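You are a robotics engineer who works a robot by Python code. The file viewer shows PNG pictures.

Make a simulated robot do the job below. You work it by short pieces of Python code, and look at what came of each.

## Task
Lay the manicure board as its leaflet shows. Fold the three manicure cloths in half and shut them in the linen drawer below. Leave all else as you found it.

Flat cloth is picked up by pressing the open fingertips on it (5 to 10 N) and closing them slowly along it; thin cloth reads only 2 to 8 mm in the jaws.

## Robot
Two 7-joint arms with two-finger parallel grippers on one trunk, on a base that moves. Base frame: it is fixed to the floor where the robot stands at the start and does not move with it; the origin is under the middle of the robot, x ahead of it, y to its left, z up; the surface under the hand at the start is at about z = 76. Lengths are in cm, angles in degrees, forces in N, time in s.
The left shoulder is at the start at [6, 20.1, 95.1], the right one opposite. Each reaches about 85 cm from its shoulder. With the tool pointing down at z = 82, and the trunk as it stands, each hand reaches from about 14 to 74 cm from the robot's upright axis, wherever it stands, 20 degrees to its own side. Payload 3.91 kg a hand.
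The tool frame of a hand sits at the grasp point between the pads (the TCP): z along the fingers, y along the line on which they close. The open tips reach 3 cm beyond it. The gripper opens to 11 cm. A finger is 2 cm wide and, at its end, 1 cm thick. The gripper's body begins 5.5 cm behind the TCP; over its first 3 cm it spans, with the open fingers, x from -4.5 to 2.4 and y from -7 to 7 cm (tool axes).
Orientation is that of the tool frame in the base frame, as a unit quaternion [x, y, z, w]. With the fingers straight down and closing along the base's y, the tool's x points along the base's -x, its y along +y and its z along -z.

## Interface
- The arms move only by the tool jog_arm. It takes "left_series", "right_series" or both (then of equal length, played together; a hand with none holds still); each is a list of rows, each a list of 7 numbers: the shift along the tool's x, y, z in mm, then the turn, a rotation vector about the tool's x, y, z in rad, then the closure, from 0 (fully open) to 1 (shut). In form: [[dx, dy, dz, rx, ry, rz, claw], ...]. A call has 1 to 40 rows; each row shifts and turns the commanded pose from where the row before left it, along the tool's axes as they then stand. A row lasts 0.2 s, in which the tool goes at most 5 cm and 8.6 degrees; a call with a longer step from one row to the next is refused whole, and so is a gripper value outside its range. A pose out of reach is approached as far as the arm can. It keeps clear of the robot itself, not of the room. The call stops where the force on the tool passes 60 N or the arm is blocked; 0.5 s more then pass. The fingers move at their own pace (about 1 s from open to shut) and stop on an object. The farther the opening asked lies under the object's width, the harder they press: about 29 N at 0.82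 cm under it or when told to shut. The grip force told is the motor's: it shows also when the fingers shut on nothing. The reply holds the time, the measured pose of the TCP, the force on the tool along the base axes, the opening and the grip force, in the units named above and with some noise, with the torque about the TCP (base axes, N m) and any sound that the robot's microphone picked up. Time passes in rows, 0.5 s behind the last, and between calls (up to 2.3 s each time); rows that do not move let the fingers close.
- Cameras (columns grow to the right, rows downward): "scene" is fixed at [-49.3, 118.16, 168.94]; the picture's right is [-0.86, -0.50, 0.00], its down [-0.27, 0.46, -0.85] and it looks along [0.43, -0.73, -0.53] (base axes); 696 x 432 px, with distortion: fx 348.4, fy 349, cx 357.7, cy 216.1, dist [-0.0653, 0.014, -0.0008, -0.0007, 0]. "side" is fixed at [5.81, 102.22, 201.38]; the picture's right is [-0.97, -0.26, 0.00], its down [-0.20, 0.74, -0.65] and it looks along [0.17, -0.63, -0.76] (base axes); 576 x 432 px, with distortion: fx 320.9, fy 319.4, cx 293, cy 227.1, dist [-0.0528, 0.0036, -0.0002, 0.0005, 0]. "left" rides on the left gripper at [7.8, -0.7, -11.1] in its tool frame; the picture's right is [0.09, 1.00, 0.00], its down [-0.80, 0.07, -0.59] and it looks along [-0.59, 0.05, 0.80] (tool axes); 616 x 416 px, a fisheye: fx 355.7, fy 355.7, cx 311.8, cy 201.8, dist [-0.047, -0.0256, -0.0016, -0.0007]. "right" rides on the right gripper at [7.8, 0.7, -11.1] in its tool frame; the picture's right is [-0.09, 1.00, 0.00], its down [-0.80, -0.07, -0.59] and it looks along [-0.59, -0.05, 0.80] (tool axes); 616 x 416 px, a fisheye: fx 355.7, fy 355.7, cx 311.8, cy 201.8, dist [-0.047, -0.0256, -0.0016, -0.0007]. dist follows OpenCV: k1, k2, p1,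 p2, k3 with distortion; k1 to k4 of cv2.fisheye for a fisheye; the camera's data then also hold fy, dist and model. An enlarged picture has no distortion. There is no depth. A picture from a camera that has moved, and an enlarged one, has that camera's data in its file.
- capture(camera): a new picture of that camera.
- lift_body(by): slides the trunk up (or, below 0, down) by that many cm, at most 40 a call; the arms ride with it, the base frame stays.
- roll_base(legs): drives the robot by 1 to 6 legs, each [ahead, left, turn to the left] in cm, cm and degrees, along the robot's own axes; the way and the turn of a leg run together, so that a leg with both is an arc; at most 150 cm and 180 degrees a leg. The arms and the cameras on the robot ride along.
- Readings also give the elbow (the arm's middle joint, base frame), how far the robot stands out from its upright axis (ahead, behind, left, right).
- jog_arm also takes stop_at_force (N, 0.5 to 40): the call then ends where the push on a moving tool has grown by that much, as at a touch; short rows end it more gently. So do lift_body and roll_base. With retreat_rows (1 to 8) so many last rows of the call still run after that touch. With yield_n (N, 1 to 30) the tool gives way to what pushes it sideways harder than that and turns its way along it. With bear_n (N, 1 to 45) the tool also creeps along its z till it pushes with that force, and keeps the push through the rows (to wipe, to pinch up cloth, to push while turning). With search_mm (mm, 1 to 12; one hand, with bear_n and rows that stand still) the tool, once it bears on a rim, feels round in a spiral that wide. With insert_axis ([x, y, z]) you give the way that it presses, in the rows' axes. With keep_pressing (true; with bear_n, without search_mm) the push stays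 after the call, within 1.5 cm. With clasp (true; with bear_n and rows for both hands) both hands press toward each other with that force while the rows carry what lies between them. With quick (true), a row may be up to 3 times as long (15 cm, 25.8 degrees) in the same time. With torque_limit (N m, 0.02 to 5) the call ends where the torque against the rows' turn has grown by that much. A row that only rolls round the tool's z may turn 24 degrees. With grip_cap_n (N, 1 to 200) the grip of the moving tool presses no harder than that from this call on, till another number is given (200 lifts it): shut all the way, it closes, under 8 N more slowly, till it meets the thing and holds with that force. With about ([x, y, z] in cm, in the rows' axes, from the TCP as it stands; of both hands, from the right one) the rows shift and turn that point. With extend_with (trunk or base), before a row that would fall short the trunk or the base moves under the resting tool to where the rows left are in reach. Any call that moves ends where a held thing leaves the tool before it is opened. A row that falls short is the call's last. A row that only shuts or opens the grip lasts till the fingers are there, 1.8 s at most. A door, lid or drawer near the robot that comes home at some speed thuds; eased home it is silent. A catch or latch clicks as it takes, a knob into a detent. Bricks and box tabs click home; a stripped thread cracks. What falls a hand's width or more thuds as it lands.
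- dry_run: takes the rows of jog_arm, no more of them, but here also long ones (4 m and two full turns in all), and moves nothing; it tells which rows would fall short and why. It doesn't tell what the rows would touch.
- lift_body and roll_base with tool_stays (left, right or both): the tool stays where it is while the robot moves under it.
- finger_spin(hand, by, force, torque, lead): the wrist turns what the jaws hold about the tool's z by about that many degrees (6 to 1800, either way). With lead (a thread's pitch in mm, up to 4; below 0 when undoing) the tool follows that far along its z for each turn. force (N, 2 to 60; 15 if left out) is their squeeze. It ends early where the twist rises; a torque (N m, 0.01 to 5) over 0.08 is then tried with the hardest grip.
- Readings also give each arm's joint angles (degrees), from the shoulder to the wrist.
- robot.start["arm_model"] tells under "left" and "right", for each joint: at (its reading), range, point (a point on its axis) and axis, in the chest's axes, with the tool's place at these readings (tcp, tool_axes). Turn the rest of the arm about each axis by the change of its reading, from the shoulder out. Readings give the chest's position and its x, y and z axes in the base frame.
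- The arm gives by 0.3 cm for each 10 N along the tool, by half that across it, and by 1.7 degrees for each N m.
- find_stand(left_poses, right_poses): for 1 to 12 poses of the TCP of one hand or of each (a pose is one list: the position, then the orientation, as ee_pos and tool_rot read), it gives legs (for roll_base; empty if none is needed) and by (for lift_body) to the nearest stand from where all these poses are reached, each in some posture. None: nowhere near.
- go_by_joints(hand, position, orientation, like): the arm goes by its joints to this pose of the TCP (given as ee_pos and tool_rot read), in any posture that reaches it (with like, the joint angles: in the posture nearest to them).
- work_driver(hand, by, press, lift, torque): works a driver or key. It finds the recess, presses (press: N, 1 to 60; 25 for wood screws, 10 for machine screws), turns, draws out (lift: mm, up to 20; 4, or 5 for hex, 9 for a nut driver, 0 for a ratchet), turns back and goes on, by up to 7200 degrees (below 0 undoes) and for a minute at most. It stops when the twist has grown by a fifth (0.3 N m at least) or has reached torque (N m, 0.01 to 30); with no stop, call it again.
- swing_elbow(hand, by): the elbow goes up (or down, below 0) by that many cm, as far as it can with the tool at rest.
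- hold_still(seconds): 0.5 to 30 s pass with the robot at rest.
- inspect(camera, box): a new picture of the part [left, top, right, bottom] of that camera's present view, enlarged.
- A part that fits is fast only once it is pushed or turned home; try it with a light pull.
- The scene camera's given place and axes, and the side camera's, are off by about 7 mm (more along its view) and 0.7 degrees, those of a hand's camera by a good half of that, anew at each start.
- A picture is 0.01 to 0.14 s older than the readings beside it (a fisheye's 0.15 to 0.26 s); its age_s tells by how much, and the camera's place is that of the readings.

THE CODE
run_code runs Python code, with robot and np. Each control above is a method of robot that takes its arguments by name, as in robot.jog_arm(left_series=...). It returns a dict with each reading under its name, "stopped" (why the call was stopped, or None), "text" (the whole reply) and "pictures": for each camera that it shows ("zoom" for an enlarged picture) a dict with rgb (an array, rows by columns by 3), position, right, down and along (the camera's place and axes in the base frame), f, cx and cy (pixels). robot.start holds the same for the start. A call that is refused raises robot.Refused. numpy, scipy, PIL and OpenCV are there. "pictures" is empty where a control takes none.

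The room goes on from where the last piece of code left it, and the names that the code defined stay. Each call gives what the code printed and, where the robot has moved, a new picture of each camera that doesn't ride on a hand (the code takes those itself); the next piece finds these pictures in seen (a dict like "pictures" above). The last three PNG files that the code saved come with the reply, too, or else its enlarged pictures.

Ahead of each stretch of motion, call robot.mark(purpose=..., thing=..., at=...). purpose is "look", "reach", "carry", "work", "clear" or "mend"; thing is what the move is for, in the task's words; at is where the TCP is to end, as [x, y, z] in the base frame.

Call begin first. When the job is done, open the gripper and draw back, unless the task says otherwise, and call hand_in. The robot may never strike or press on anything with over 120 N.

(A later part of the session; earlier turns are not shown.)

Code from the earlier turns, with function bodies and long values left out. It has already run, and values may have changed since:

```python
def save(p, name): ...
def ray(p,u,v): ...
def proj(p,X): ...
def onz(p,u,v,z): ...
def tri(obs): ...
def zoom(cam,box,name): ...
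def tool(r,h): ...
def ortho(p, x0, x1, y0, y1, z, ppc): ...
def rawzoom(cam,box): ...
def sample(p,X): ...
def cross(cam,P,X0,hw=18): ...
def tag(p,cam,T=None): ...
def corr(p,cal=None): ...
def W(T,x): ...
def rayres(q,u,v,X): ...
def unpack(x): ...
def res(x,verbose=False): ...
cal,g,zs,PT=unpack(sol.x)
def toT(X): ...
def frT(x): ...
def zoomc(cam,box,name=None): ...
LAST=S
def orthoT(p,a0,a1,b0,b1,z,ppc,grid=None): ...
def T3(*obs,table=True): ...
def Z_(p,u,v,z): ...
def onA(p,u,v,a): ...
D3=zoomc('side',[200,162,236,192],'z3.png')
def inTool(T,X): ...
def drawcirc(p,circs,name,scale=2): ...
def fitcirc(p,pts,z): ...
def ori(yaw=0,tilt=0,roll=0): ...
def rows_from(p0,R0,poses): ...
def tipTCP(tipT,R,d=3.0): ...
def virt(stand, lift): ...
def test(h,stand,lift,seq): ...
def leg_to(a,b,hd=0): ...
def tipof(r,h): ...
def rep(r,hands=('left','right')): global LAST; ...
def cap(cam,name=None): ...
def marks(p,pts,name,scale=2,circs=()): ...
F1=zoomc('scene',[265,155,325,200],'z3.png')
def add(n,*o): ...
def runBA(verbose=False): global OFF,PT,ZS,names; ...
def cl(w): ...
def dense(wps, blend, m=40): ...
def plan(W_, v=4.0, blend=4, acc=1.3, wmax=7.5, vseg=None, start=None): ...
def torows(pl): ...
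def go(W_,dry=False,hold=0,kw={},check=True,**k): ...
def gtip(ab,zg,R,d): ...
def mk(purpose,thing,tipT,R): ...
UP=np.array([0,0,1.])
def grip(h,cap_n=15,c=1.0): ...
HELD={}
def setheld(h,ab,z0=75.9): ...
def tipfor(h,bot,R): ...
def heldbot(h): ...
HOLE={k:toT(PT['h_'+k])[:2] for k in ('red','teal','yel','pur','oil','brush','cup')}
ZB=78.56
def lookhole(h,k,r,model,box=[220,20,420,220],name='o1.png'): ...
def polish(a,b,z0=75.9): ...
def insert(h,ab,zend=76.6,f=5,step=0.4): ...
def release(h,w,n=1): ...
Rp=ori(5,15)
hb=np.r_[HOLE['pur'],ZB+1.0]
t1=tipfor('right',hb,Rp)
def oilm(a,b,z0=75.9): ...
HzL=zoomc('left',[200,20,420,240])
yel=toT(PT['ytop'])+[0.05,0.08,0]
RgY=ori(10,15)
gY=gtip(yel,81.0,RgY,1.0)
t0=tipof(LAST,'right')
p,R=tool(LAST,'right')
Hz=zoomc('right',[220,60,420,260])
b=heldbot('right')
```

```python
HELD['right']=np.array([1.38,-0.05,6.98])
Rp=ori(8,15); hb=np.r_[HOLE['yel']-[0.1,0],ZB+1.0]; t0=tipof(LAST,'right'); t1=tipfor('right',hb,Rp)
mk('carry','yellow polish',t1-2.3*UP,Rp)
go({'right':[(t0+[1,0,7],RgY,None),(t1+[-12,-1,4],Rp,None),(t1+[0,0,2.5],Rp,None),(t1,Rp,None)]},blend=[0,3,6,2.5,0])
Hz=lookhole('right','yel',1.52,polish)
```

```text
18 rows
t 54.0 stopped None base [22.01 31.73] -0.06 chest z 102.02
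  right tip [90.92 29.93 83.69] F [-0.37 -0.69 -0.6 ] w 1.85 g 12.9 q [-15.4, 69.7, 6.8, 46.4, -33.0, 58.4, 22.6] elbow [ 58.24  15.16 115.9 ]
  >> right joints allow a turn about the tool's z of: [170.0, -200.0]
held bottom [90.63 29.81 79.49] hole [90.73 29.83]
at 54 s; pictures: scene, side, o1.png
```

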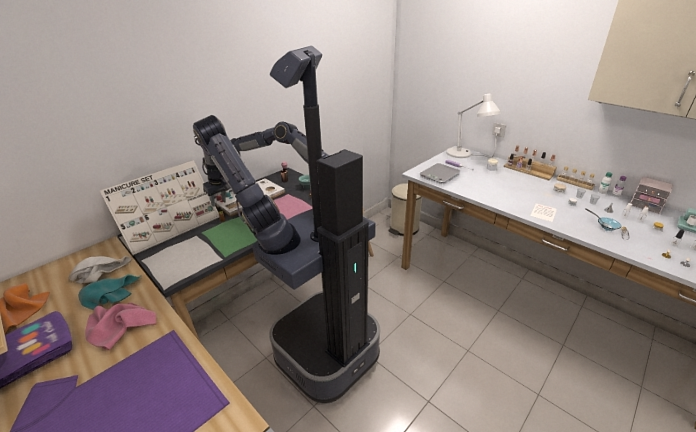

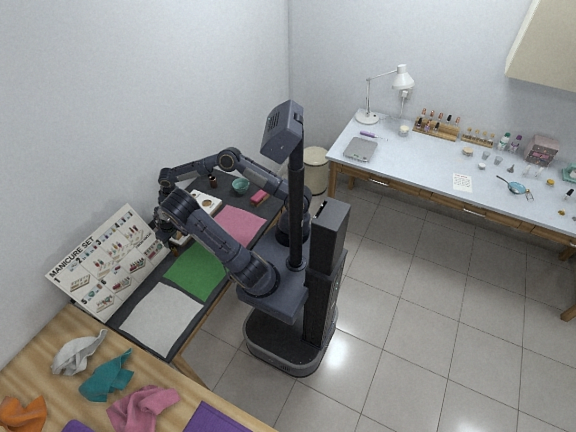

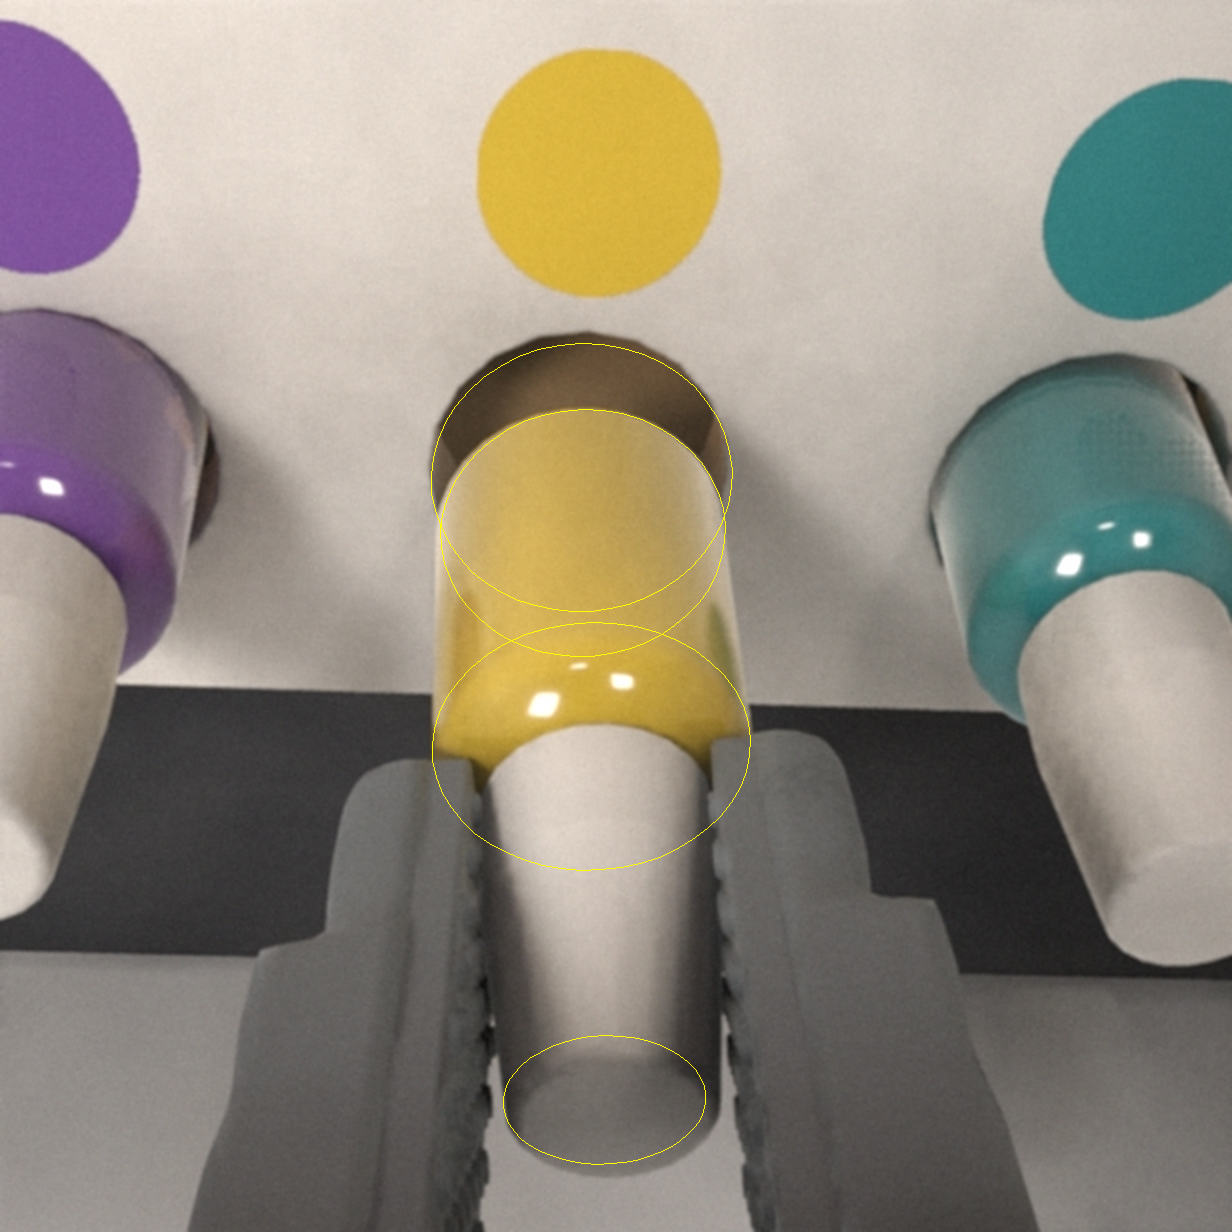

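```python
insert('right',[90.68,29.82],zend=77.05,f=4)
Hz=lookhole('right','yel',1.52,polish,name='o2.png')
assert heldbot('right')[2]<77.5
mk('clear','yellow polish',tipof(LAST,'right')+5*UP,Rp)
release('right',3.4)
br=np.array([94.45,-6.2]); RgB=ori(22,45); gB=gtip(br,78.5,RgB,0.4); back=toT(RgB.apply([0,0,-1])); t0=tipof(LAST,'right')
mk('reach','brush',gB,RgB)
go({'right':[(t0+[-0.7,0,6.5],Rp,None),([86,8,88],ori(14,28),cl(5)),(gB+back*9+[0,0,2],RgB,cl(5)),(gB+back*6,RgB,cl(5))]},blend=[0,3,6,3,0])
def brushm(a,b,z0=75.9): return [(a,b,z0+0.05,1.23),(a,b,z0+4.2,1.23),(a,b,z0+6.3,1.85),(a,b,z0+7.6,1.0)]
Hz=zoomc('right',[190,70,430,290]); drawcirc(Hz,brushm(*br),'o1.png',2); cap('right','o3.png');
```

```text
t 56.2 stopped stopped in row 7 (right hand): the force on the tool changed by as much as was asked; the commanded pose now lies on the row's line, as far along as the tool got base [22.01 31.73] -0.06 chest z 102.01
  right tip [91.   29.91 81.46] F [ 0.22 -1.08  0.1 ] w 1.85 g 12.9 q [-14.8, 71.6, 6.2, 46.6, -33.2, 56.1, 23.0] elbow [ 58.72  15.35 114.9 ]
  >> right joints allow a turn about the tool's z of: [170.0, -200.0] | stopped in row 7 (right hand): the force on the tool changed by as much as was asked; the commanded pose now lies on the row's line, as far along as the tool got
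bottom [90.72 29.8  77.26]
held bottom [90.72 29.8  77.26] hole [90.73 29.83]
t 57.0 stopped None base [22.01 31.73] -0.06 chest z 102.02
  right tip [90.96 29.99 81.47] F [-0.02 -0.92 -0.2 ] w 3.36 g 0.0 q [-14.9, 71.6, 6.2, 46.7, -33.2, 56.2, 23.0] elbow [ 58.69  15.45 114.9 ]
  >> right joints allow a turn about the tool's z of: [170.0, -200.0]
16 rows
t 61.2 stopped None base [22.01 31.73] -0.06 chest z 102.07
  right tip [90.75 -7.81 82.35] F [ 0.04 -1.22  0.  ] w 4.97 g 0.1 q [47.9, 57.4, 40.3, 68.0, -24.8, 26.6, -45.1] elbow [ 46.7  -14.76 112.  ]
  >> right joints allow a turn about the tool's z of: [270.0, -150.0]
at 61 s; pictures: scene, side, o2.png, o1.png, o3.png
```

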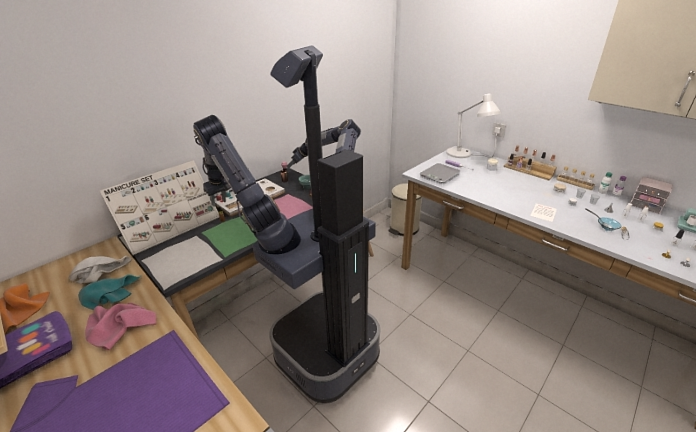

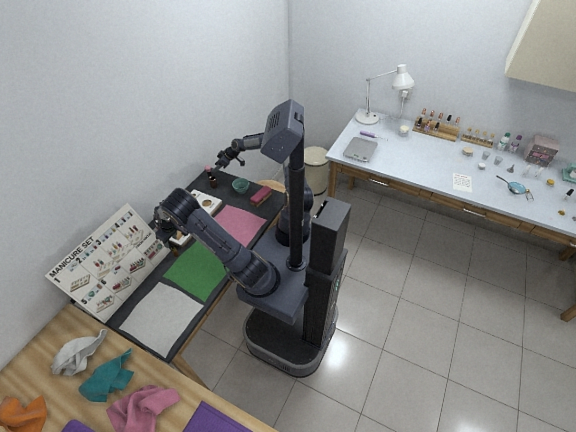

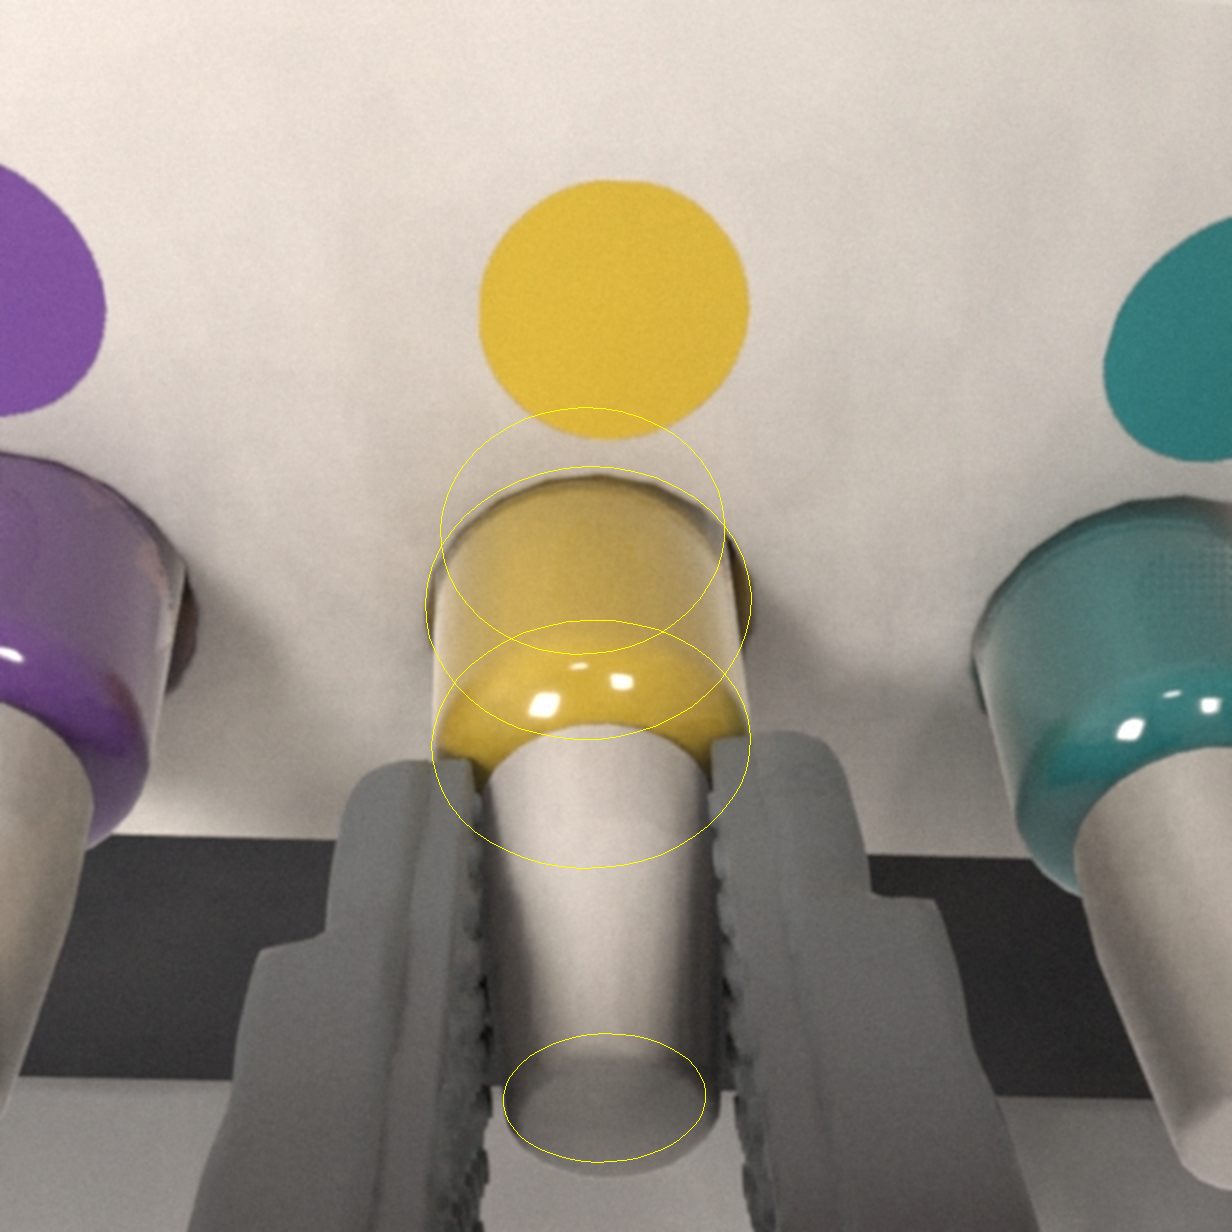

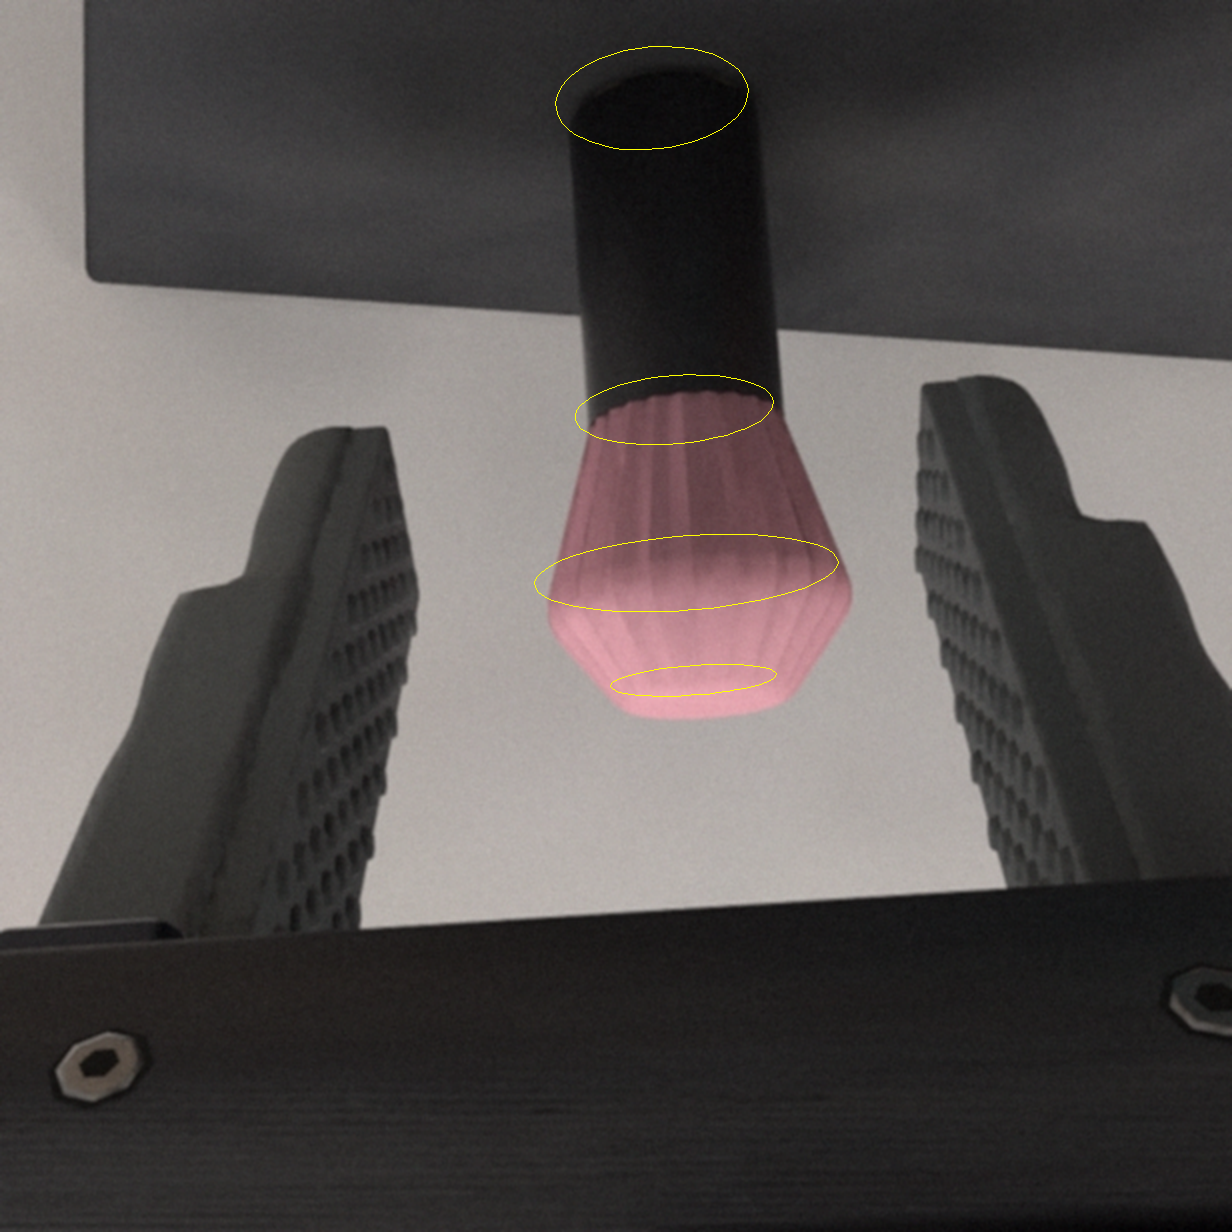

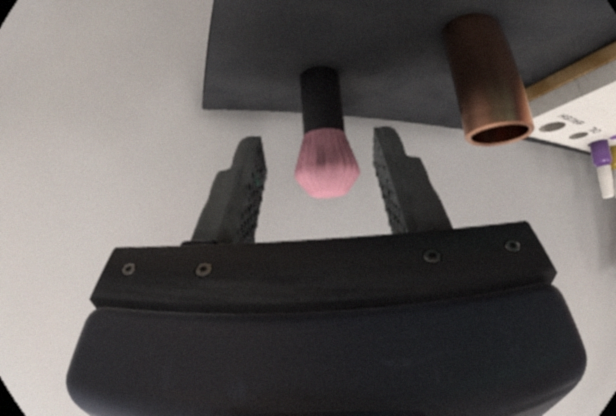

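```python
print(T3((Hz,703/2,703/2),(D3,140,60),(F1,246,69)), T3((Hz,700/2,603/2),(D3,141,88),(F1,246,93)))
def axisfit(obs):
    A=[];b=[]
    for p,u,v in obs:
        o,d=ray(corr(p),u,v); o=toT(o); d=toT(d); n=np.array([-d[1],d[0]]); n/=np.linalg.norm(n); A.append(n); b.append(n@o[:2])
    s=np.linalg.lstsq(np.array(A),np.array(b),rcond=None)[0]; return s,np.array(A)@s-b
print(axisfit([(Hz,677.5/2-.5,150),(D3,161.5,168),(F1,251.5,138)]))
print(fitcirc(Hz,np.array([(572,120),(590,95),(630,76),(675,69),(720,75),(750,92),(758,110)])/2-.5,75.9))
```

```text
(array([94.21, -6.13, 83.76]), [0.08, 0.06, 0.02]) (array([94.37, -5.98, 82.33]), [0.23, 0.03, 0.21])
(array([94.48, -6.04]), array([-0.  , -0.01,  0.01]))
[94.96 -5.84  1.23]
at 61 s; pictures: none, as the robot has not moved
```

```python
br=np.array([94.5,-6.03]); gB=gtip(br,78.55,RgB,0.4); mk('reach','brush',gB,RgB)
go({'right':[(gB,RgB,cl(4.5))]},v=2.5)
grip('right',18); setheld('right',br)
Hz=zoomc('right',[190,70,430,290]); b=heldbot('right'); drawcirc(Hz,brushm(b[0],b[1]),'o1.png',2); zoomc('side',[195,150,245,195],'o2.png');
```

```text
5 rows
t 62.6 stopped None base [22.01 31.73] -0.06 chest z 102.07
  right tip [94.81 -5.88 78.3 ] F [-0.33 -1.39  0.3 ] w 4.58 g 0.1 q [41.8, 66.4, 38.4, 57.0, -26.0, 27.4, -46.3] elbow [ 50.67 -12.72 107.7 ]
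  >> right joints allow a turn about the tool's z of: [260.0, -140.0]
t 64.0 stopped None base [22.01 31.73] -0.06 chest z 102.07
  right tip [94.81 -5.88 78.31] F [-0.21 -1.47 -0.1 ] w 2.38 g 16.0 q [41.7, 66.4, 38.3, 57.0, -26.0, 27.4, -46.3] elbow [ 50.65 -12.62 107.7 ]
  >> right joints allow a turn about the tool's z of: [260.0, -140.0]
bottom in tool [1.95 0.   4.47]
at 64 s; pictures: scene, side, o1.png, o2.png
```

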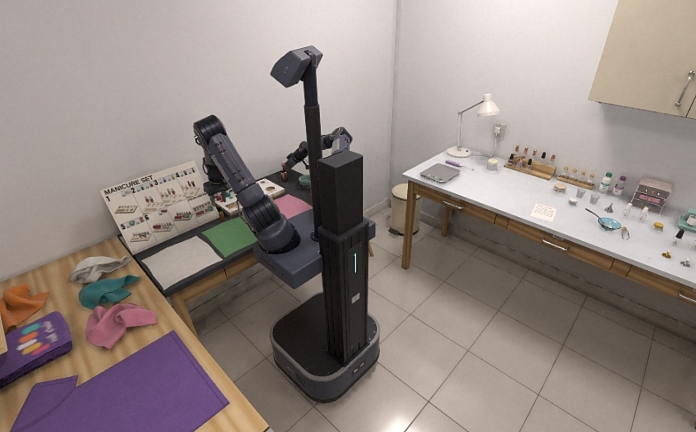

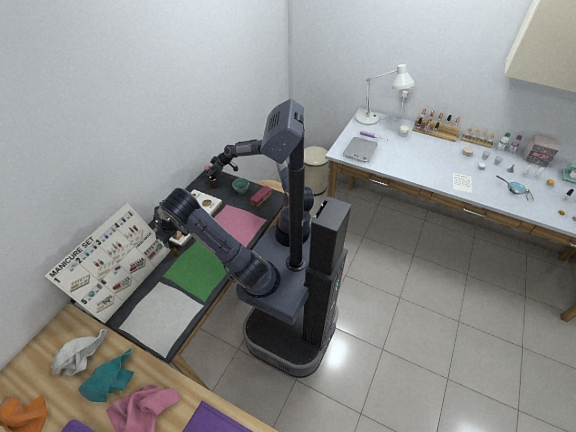

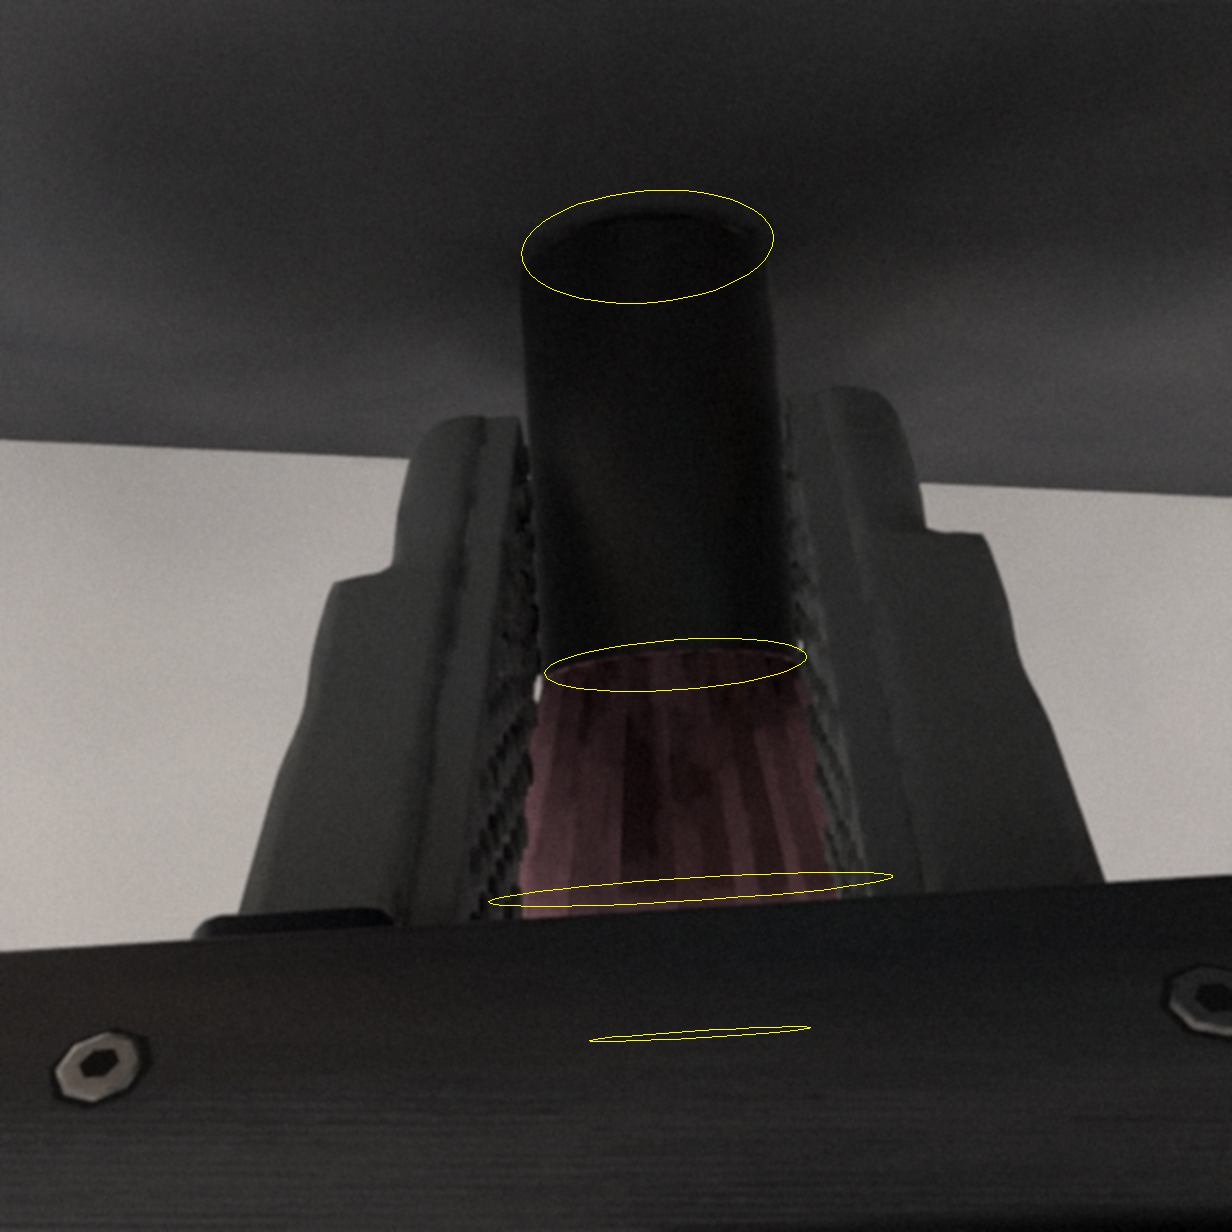

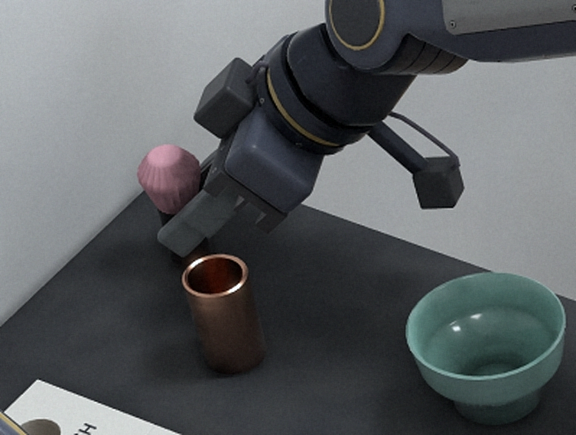

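```python
HOLE['brush']=toT(PT['h_brush'])[:2]+[0.08,0.06]; HOLE['oil']=toT(PT['h_oil'])[:2]+[0.08,0.08]
Rp=ori(22,45); hb=np.r_[HOLE['brush'],ZB+0.6]; t0=tipof(LAST,'right'); t1=tipfor('right',hb,Rp)
mk('carry','brush',t1-1.9*UP,Rp)
go({'right':[(t0+[0,0,9],RgB,None),(t1+[0,0,5.5],Rp,None),(t1,Rp,None)]},blend=[0,3,4,0],hold=1)
Hz=lookhole('right','brush',1.37,brushm,box=[220,30,420,230])
Sz=zoomc('side',[186,176,216,206]); b=heldbot('right'); drawcirc(Sz,[(HOLE['brush'][0],HOLE['brush'][1],ZB,1.37)]+brushm(*b),'o2.png',2)
Sc=zoomc('scene',[246,160,286,196]); drawcirc(Sc,[(HOLE['brush'][0],HOLE['brush'][1],ZB,1.37)]+brushm(*b),'o3.png',2);
```

```text
13 rows
t 67.0 stopped None base [22.01 31.73] -0.06 chest z 102.07
  right tip [91.01 13.29 81.46] F [-0.01 -1.43 -0.4 ] w 2.38 g 15.9 q [12.8, 52.8, 9.9, 85.0, -26.4, 1.9, -13.2] elbow [ 53.84  -1.25 119.3 ]
  >> right joints allow a turn about the tool's z of: [280.0, -210.0]
held bottom [90.7  13.18 79.04] hole [90.66 13.07]
at 67 s; pictures: scene, side, o1.png, o2.png, o3.png
```

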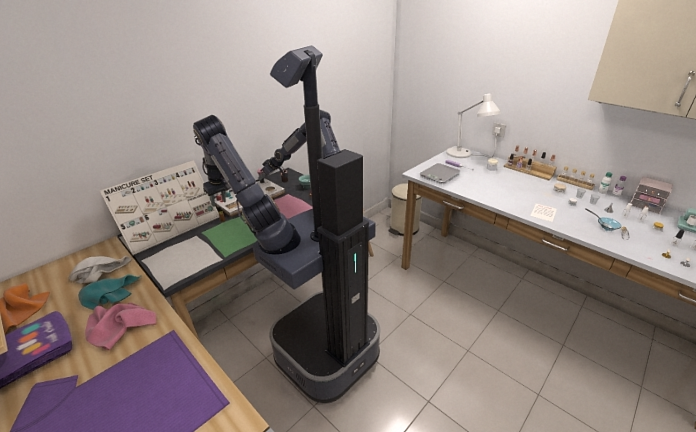

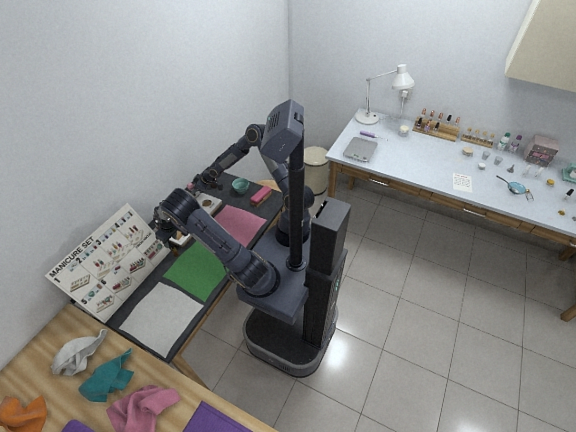

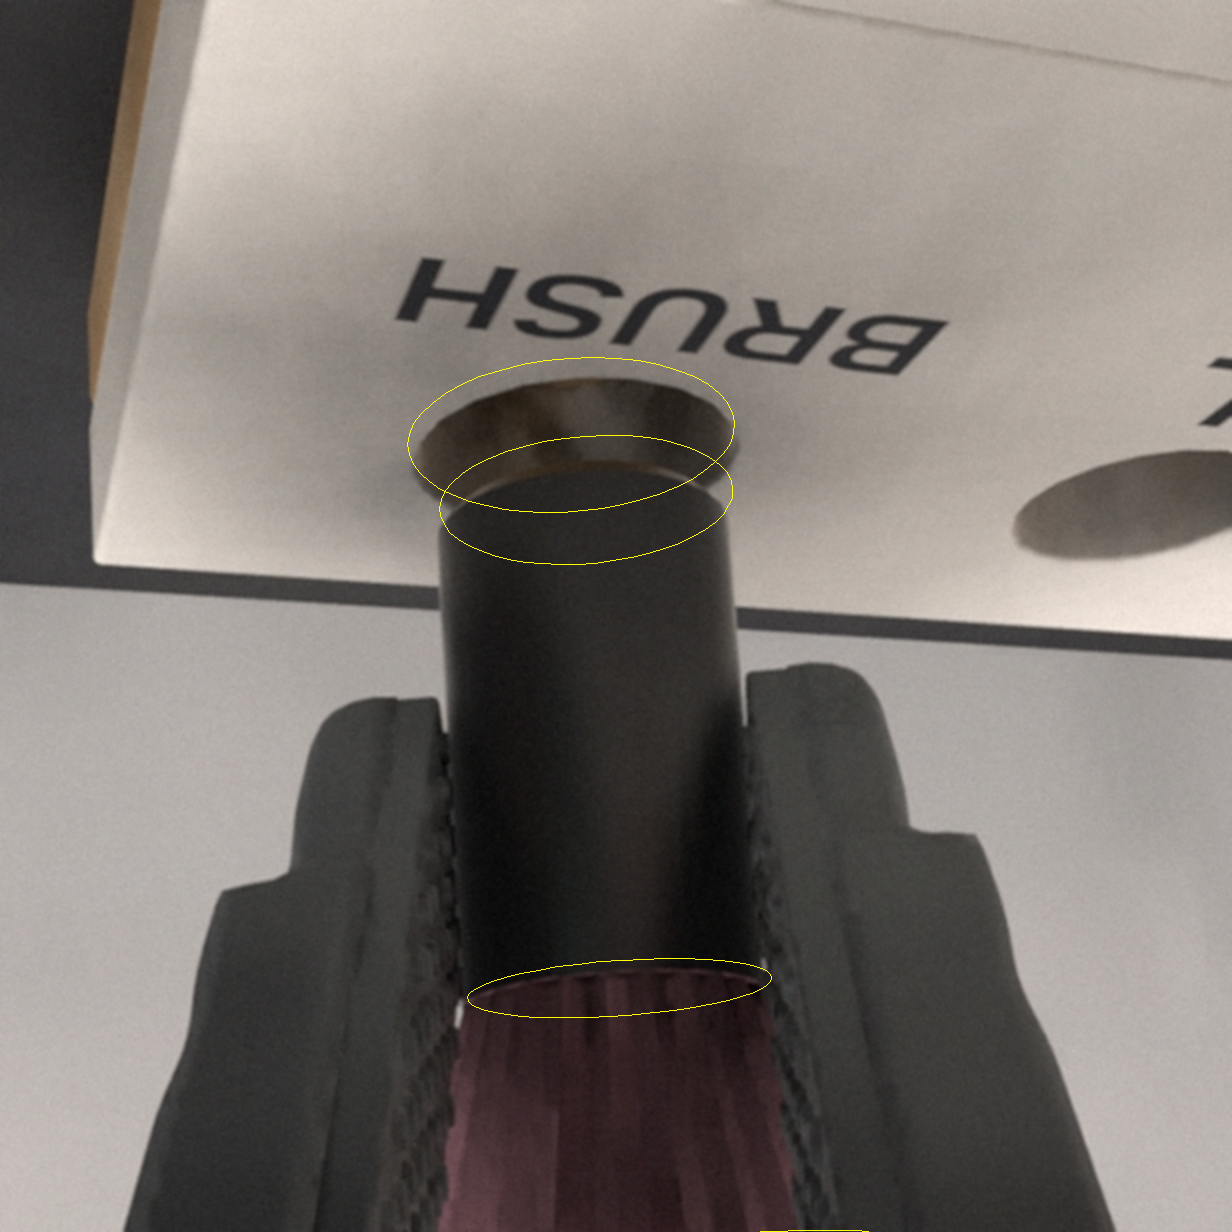

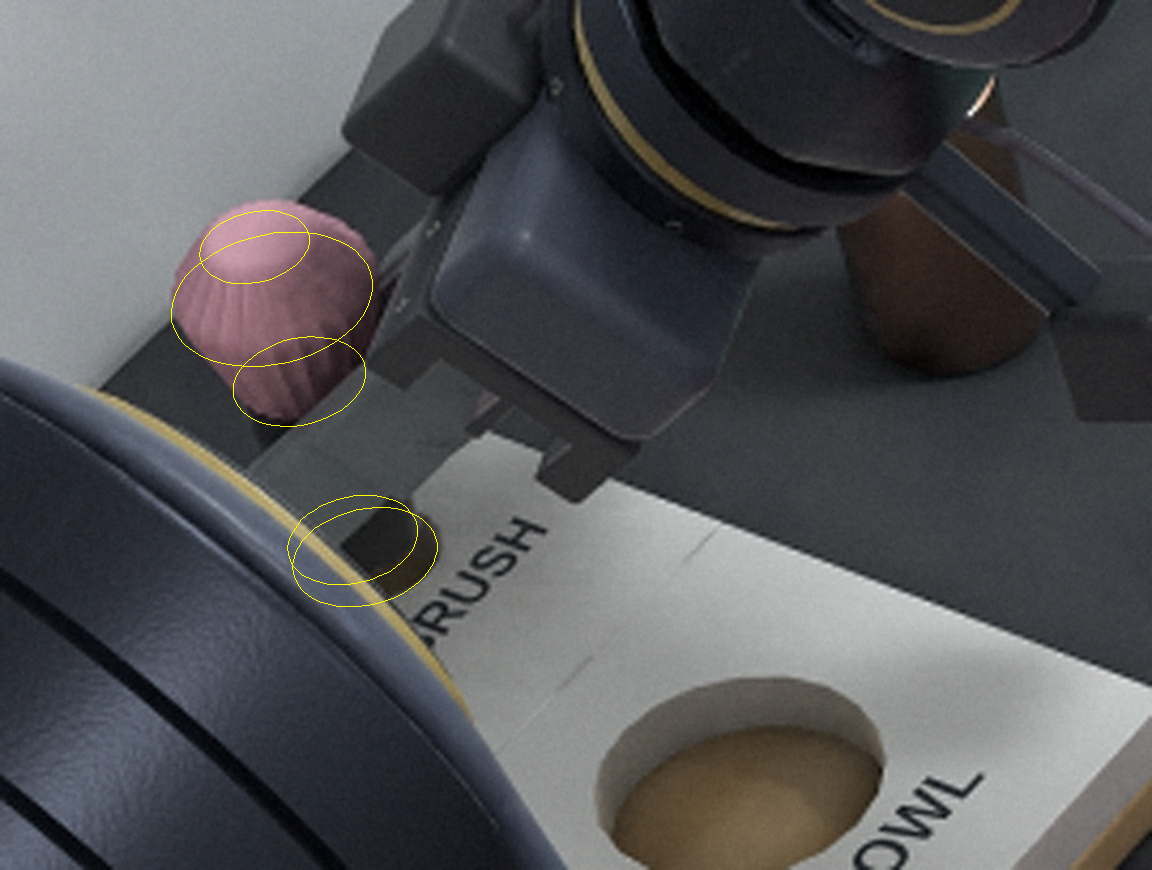

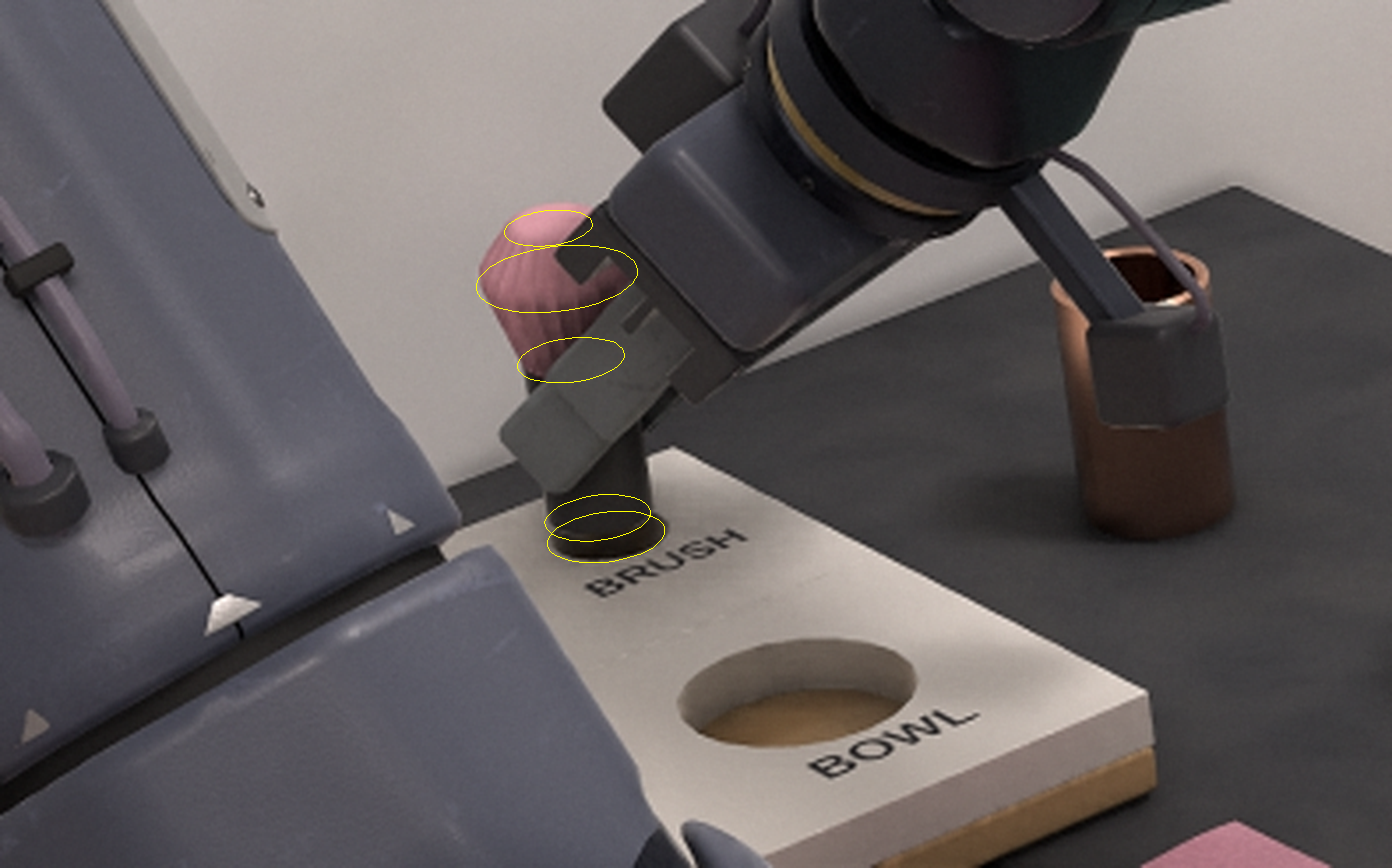

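```python
insert('right',[90.61,13.09],zend=77.05,f=4)
Hz=lookhole('right','brush',1.37,brushm,box=[220,30,420,230])
```

```text
t 68.3 stopped None base [22.01 31.73] -0.06 chest z 102.07
  right tip [90.97 13.2  79.67] F [-0.23 -0.86  2.2 ] w 2.38 g 15.8 q [12.9, 54.8, 8.9, 84.8, -26.7, -0.5, -13.6] elbow [ 54.53  -1.11 118.3 ]
  >> right joints allow a turn about the tool's z of: [360.0, -290.0]
bottom [90.68 13.07 77.25]
held bottom [90.68 13.07 77.25] hole [90.66 13.07]
at 68 s; pictures: scene, side, o1.png
```

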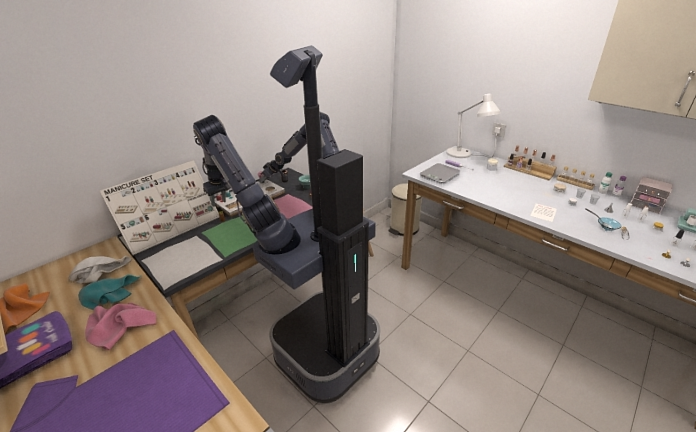

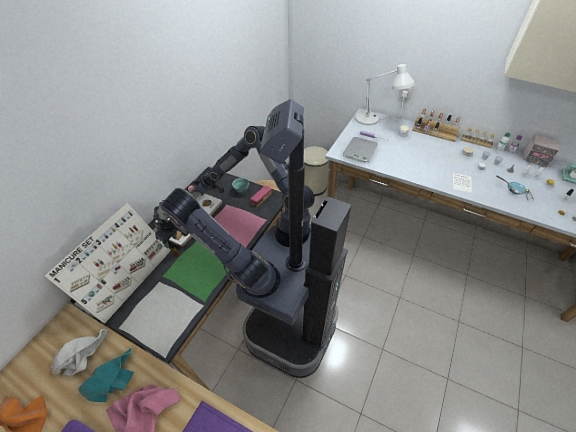

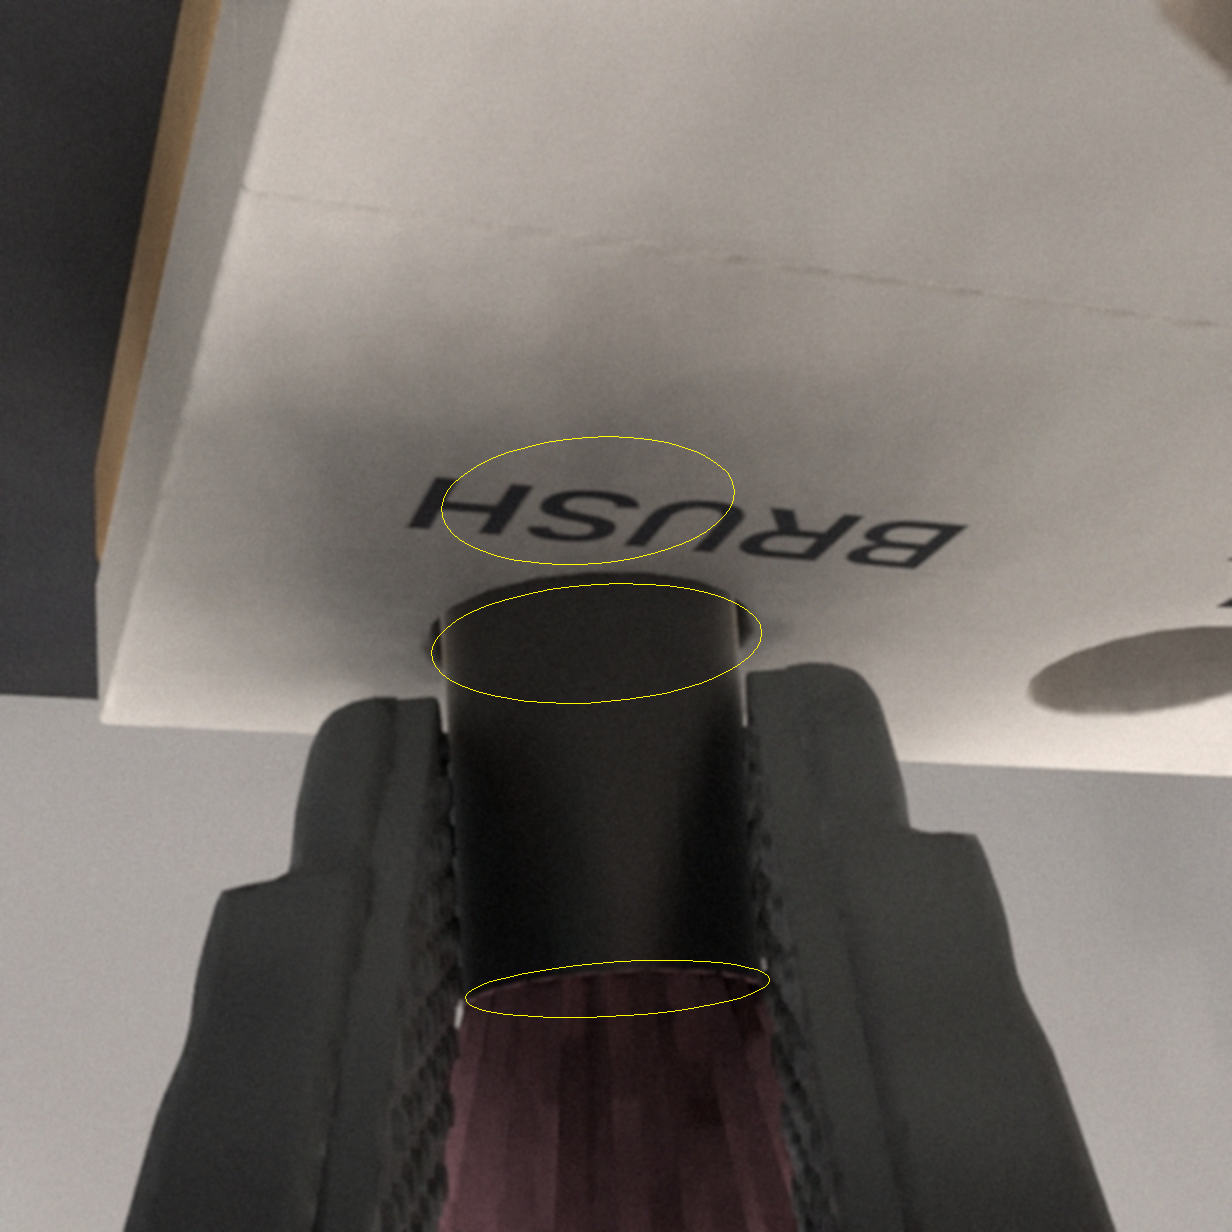

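```python
c1=fitcirc(HzL,np.array([(579,250),(600,208),(630,189),(660,183),(700,193),(733,222),(744,255)])/2-.5,76.0); c2=fitcirc(HzL,np.array([(572,525),(585,490),(615,468),(655,461),(700,473),(730,503),(738,535),(712,580),(595,577)])/2-.5,81.6)
print(c1,c2)
oil=(c1[:2]+c2[:2])/2
mk('clear','brush',tipof(LAST,'right')+back*7,Rp)
release('right',4.8)
RgO=ori(-10,30); gO=gtip(oil,79.0,RgO,0.7); l0=tipof(LAST,'left'); r0=tipof(LAST,'right'); bk=toT(Rp.apply([0,0,-1]))
bowl=np.array([70.75,-3.9]); RgW=ori(0,0); gW=np.r_[bowl,79.8]
mk('reach','oil',gO,RgO)
go({'right':[(r0+bk*5+[0,0,1],Rp,None),([78,3,89],ori(10,20),cl(11)),(gW+[0,0,4.5],RgW,cl(11))],
    'left':[(gO+[-0.3,0,6],ori(-4,21),None),(gO+[0,0,3],RgO,None),(gO,RgO,cl(4.2))]},blend=[0,3,4,0])
grip('left',15); setheld('left',oil)
def oilm(a,b,z0=75.9): return [(a,b,z0+0.1,1.08),(a,b,z0+4.3,1.08),(a,b,z0+5.7,0.9)]
Hz=zoomc('left',[210,60,410,260]); b=heldbot('left'); drawcirc(Hz,oilm(b[0],b[1]),'o1.png',1)
HzR=zoomc('right',[130,0,490,260]); drawcirc(HzR,[(bowl[0],bowl[1],81.5,4.6),(bowl[0],bowl[1],75.9,2.5)],'o2.png',2);
```

```text
[74.6  47.72  1.09] [74.73 47.72  0.91]
t 69.4 stopped None base [22.01 31.73] -0.06 chest z 102.07
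  right tip [90.91 13.19 79.53] F [ 0.2  -1.49 -0.2 ] w 4.79 g 0.0 q [12.5, 54.9, 8.4, 84.7, -26.6, -0.1, -13.5] elbow [ 54.6  -1.  118.3]
  >> right joints allow a turn about the tool's z of: [360.0, -290.0]
12 rows
t 72.4 stopped None base [22.01 31.73] -0.06 chest z 102.03
  right tip [70.78 -3.92 84.22] F [ 0.41 -0.02  0.  ] w 10.99 g 0.1 q [15.0, 33.7, -1.5, 90.2, -23.0, 52.5, -2.7] elbow [ 45.79  -2.8  126.8 ]
  left tip [75.02 47.67 78.36] F [-0.2  -0.04 -0.1 ] w 4.17 g 0.1 q [-24.6, 47.1, -29.7, 113.7, -37.3, -7.0, 31.9] elbow [ 50.24  49.86 127.2 ]
  >> left joints allow a turn about the tool's z of: [280.0, -270.0] | right joints allow a turn about the tool's z of: [230.0, -190.0]
t 73.9 stopped None base [22.01 31.73] -0.06 chest z 102.03
  left tip [75.04 47.6  78.41] F [ 0.04  0.31 -0.2 ] w 2.06 g 13.8 q [-24.4, 46.9, -29.3, 113.6, -37.4, -6.7, 31.8] elbow [ 50.32  49.98 127.2 ]
  >> left joints allow a turn about the tool's z of: [280.0, -270.0]
bottom in tool [1.59 0.   4.98]
at 74 s; pictures: scene, side, o1.png, o2.png
```

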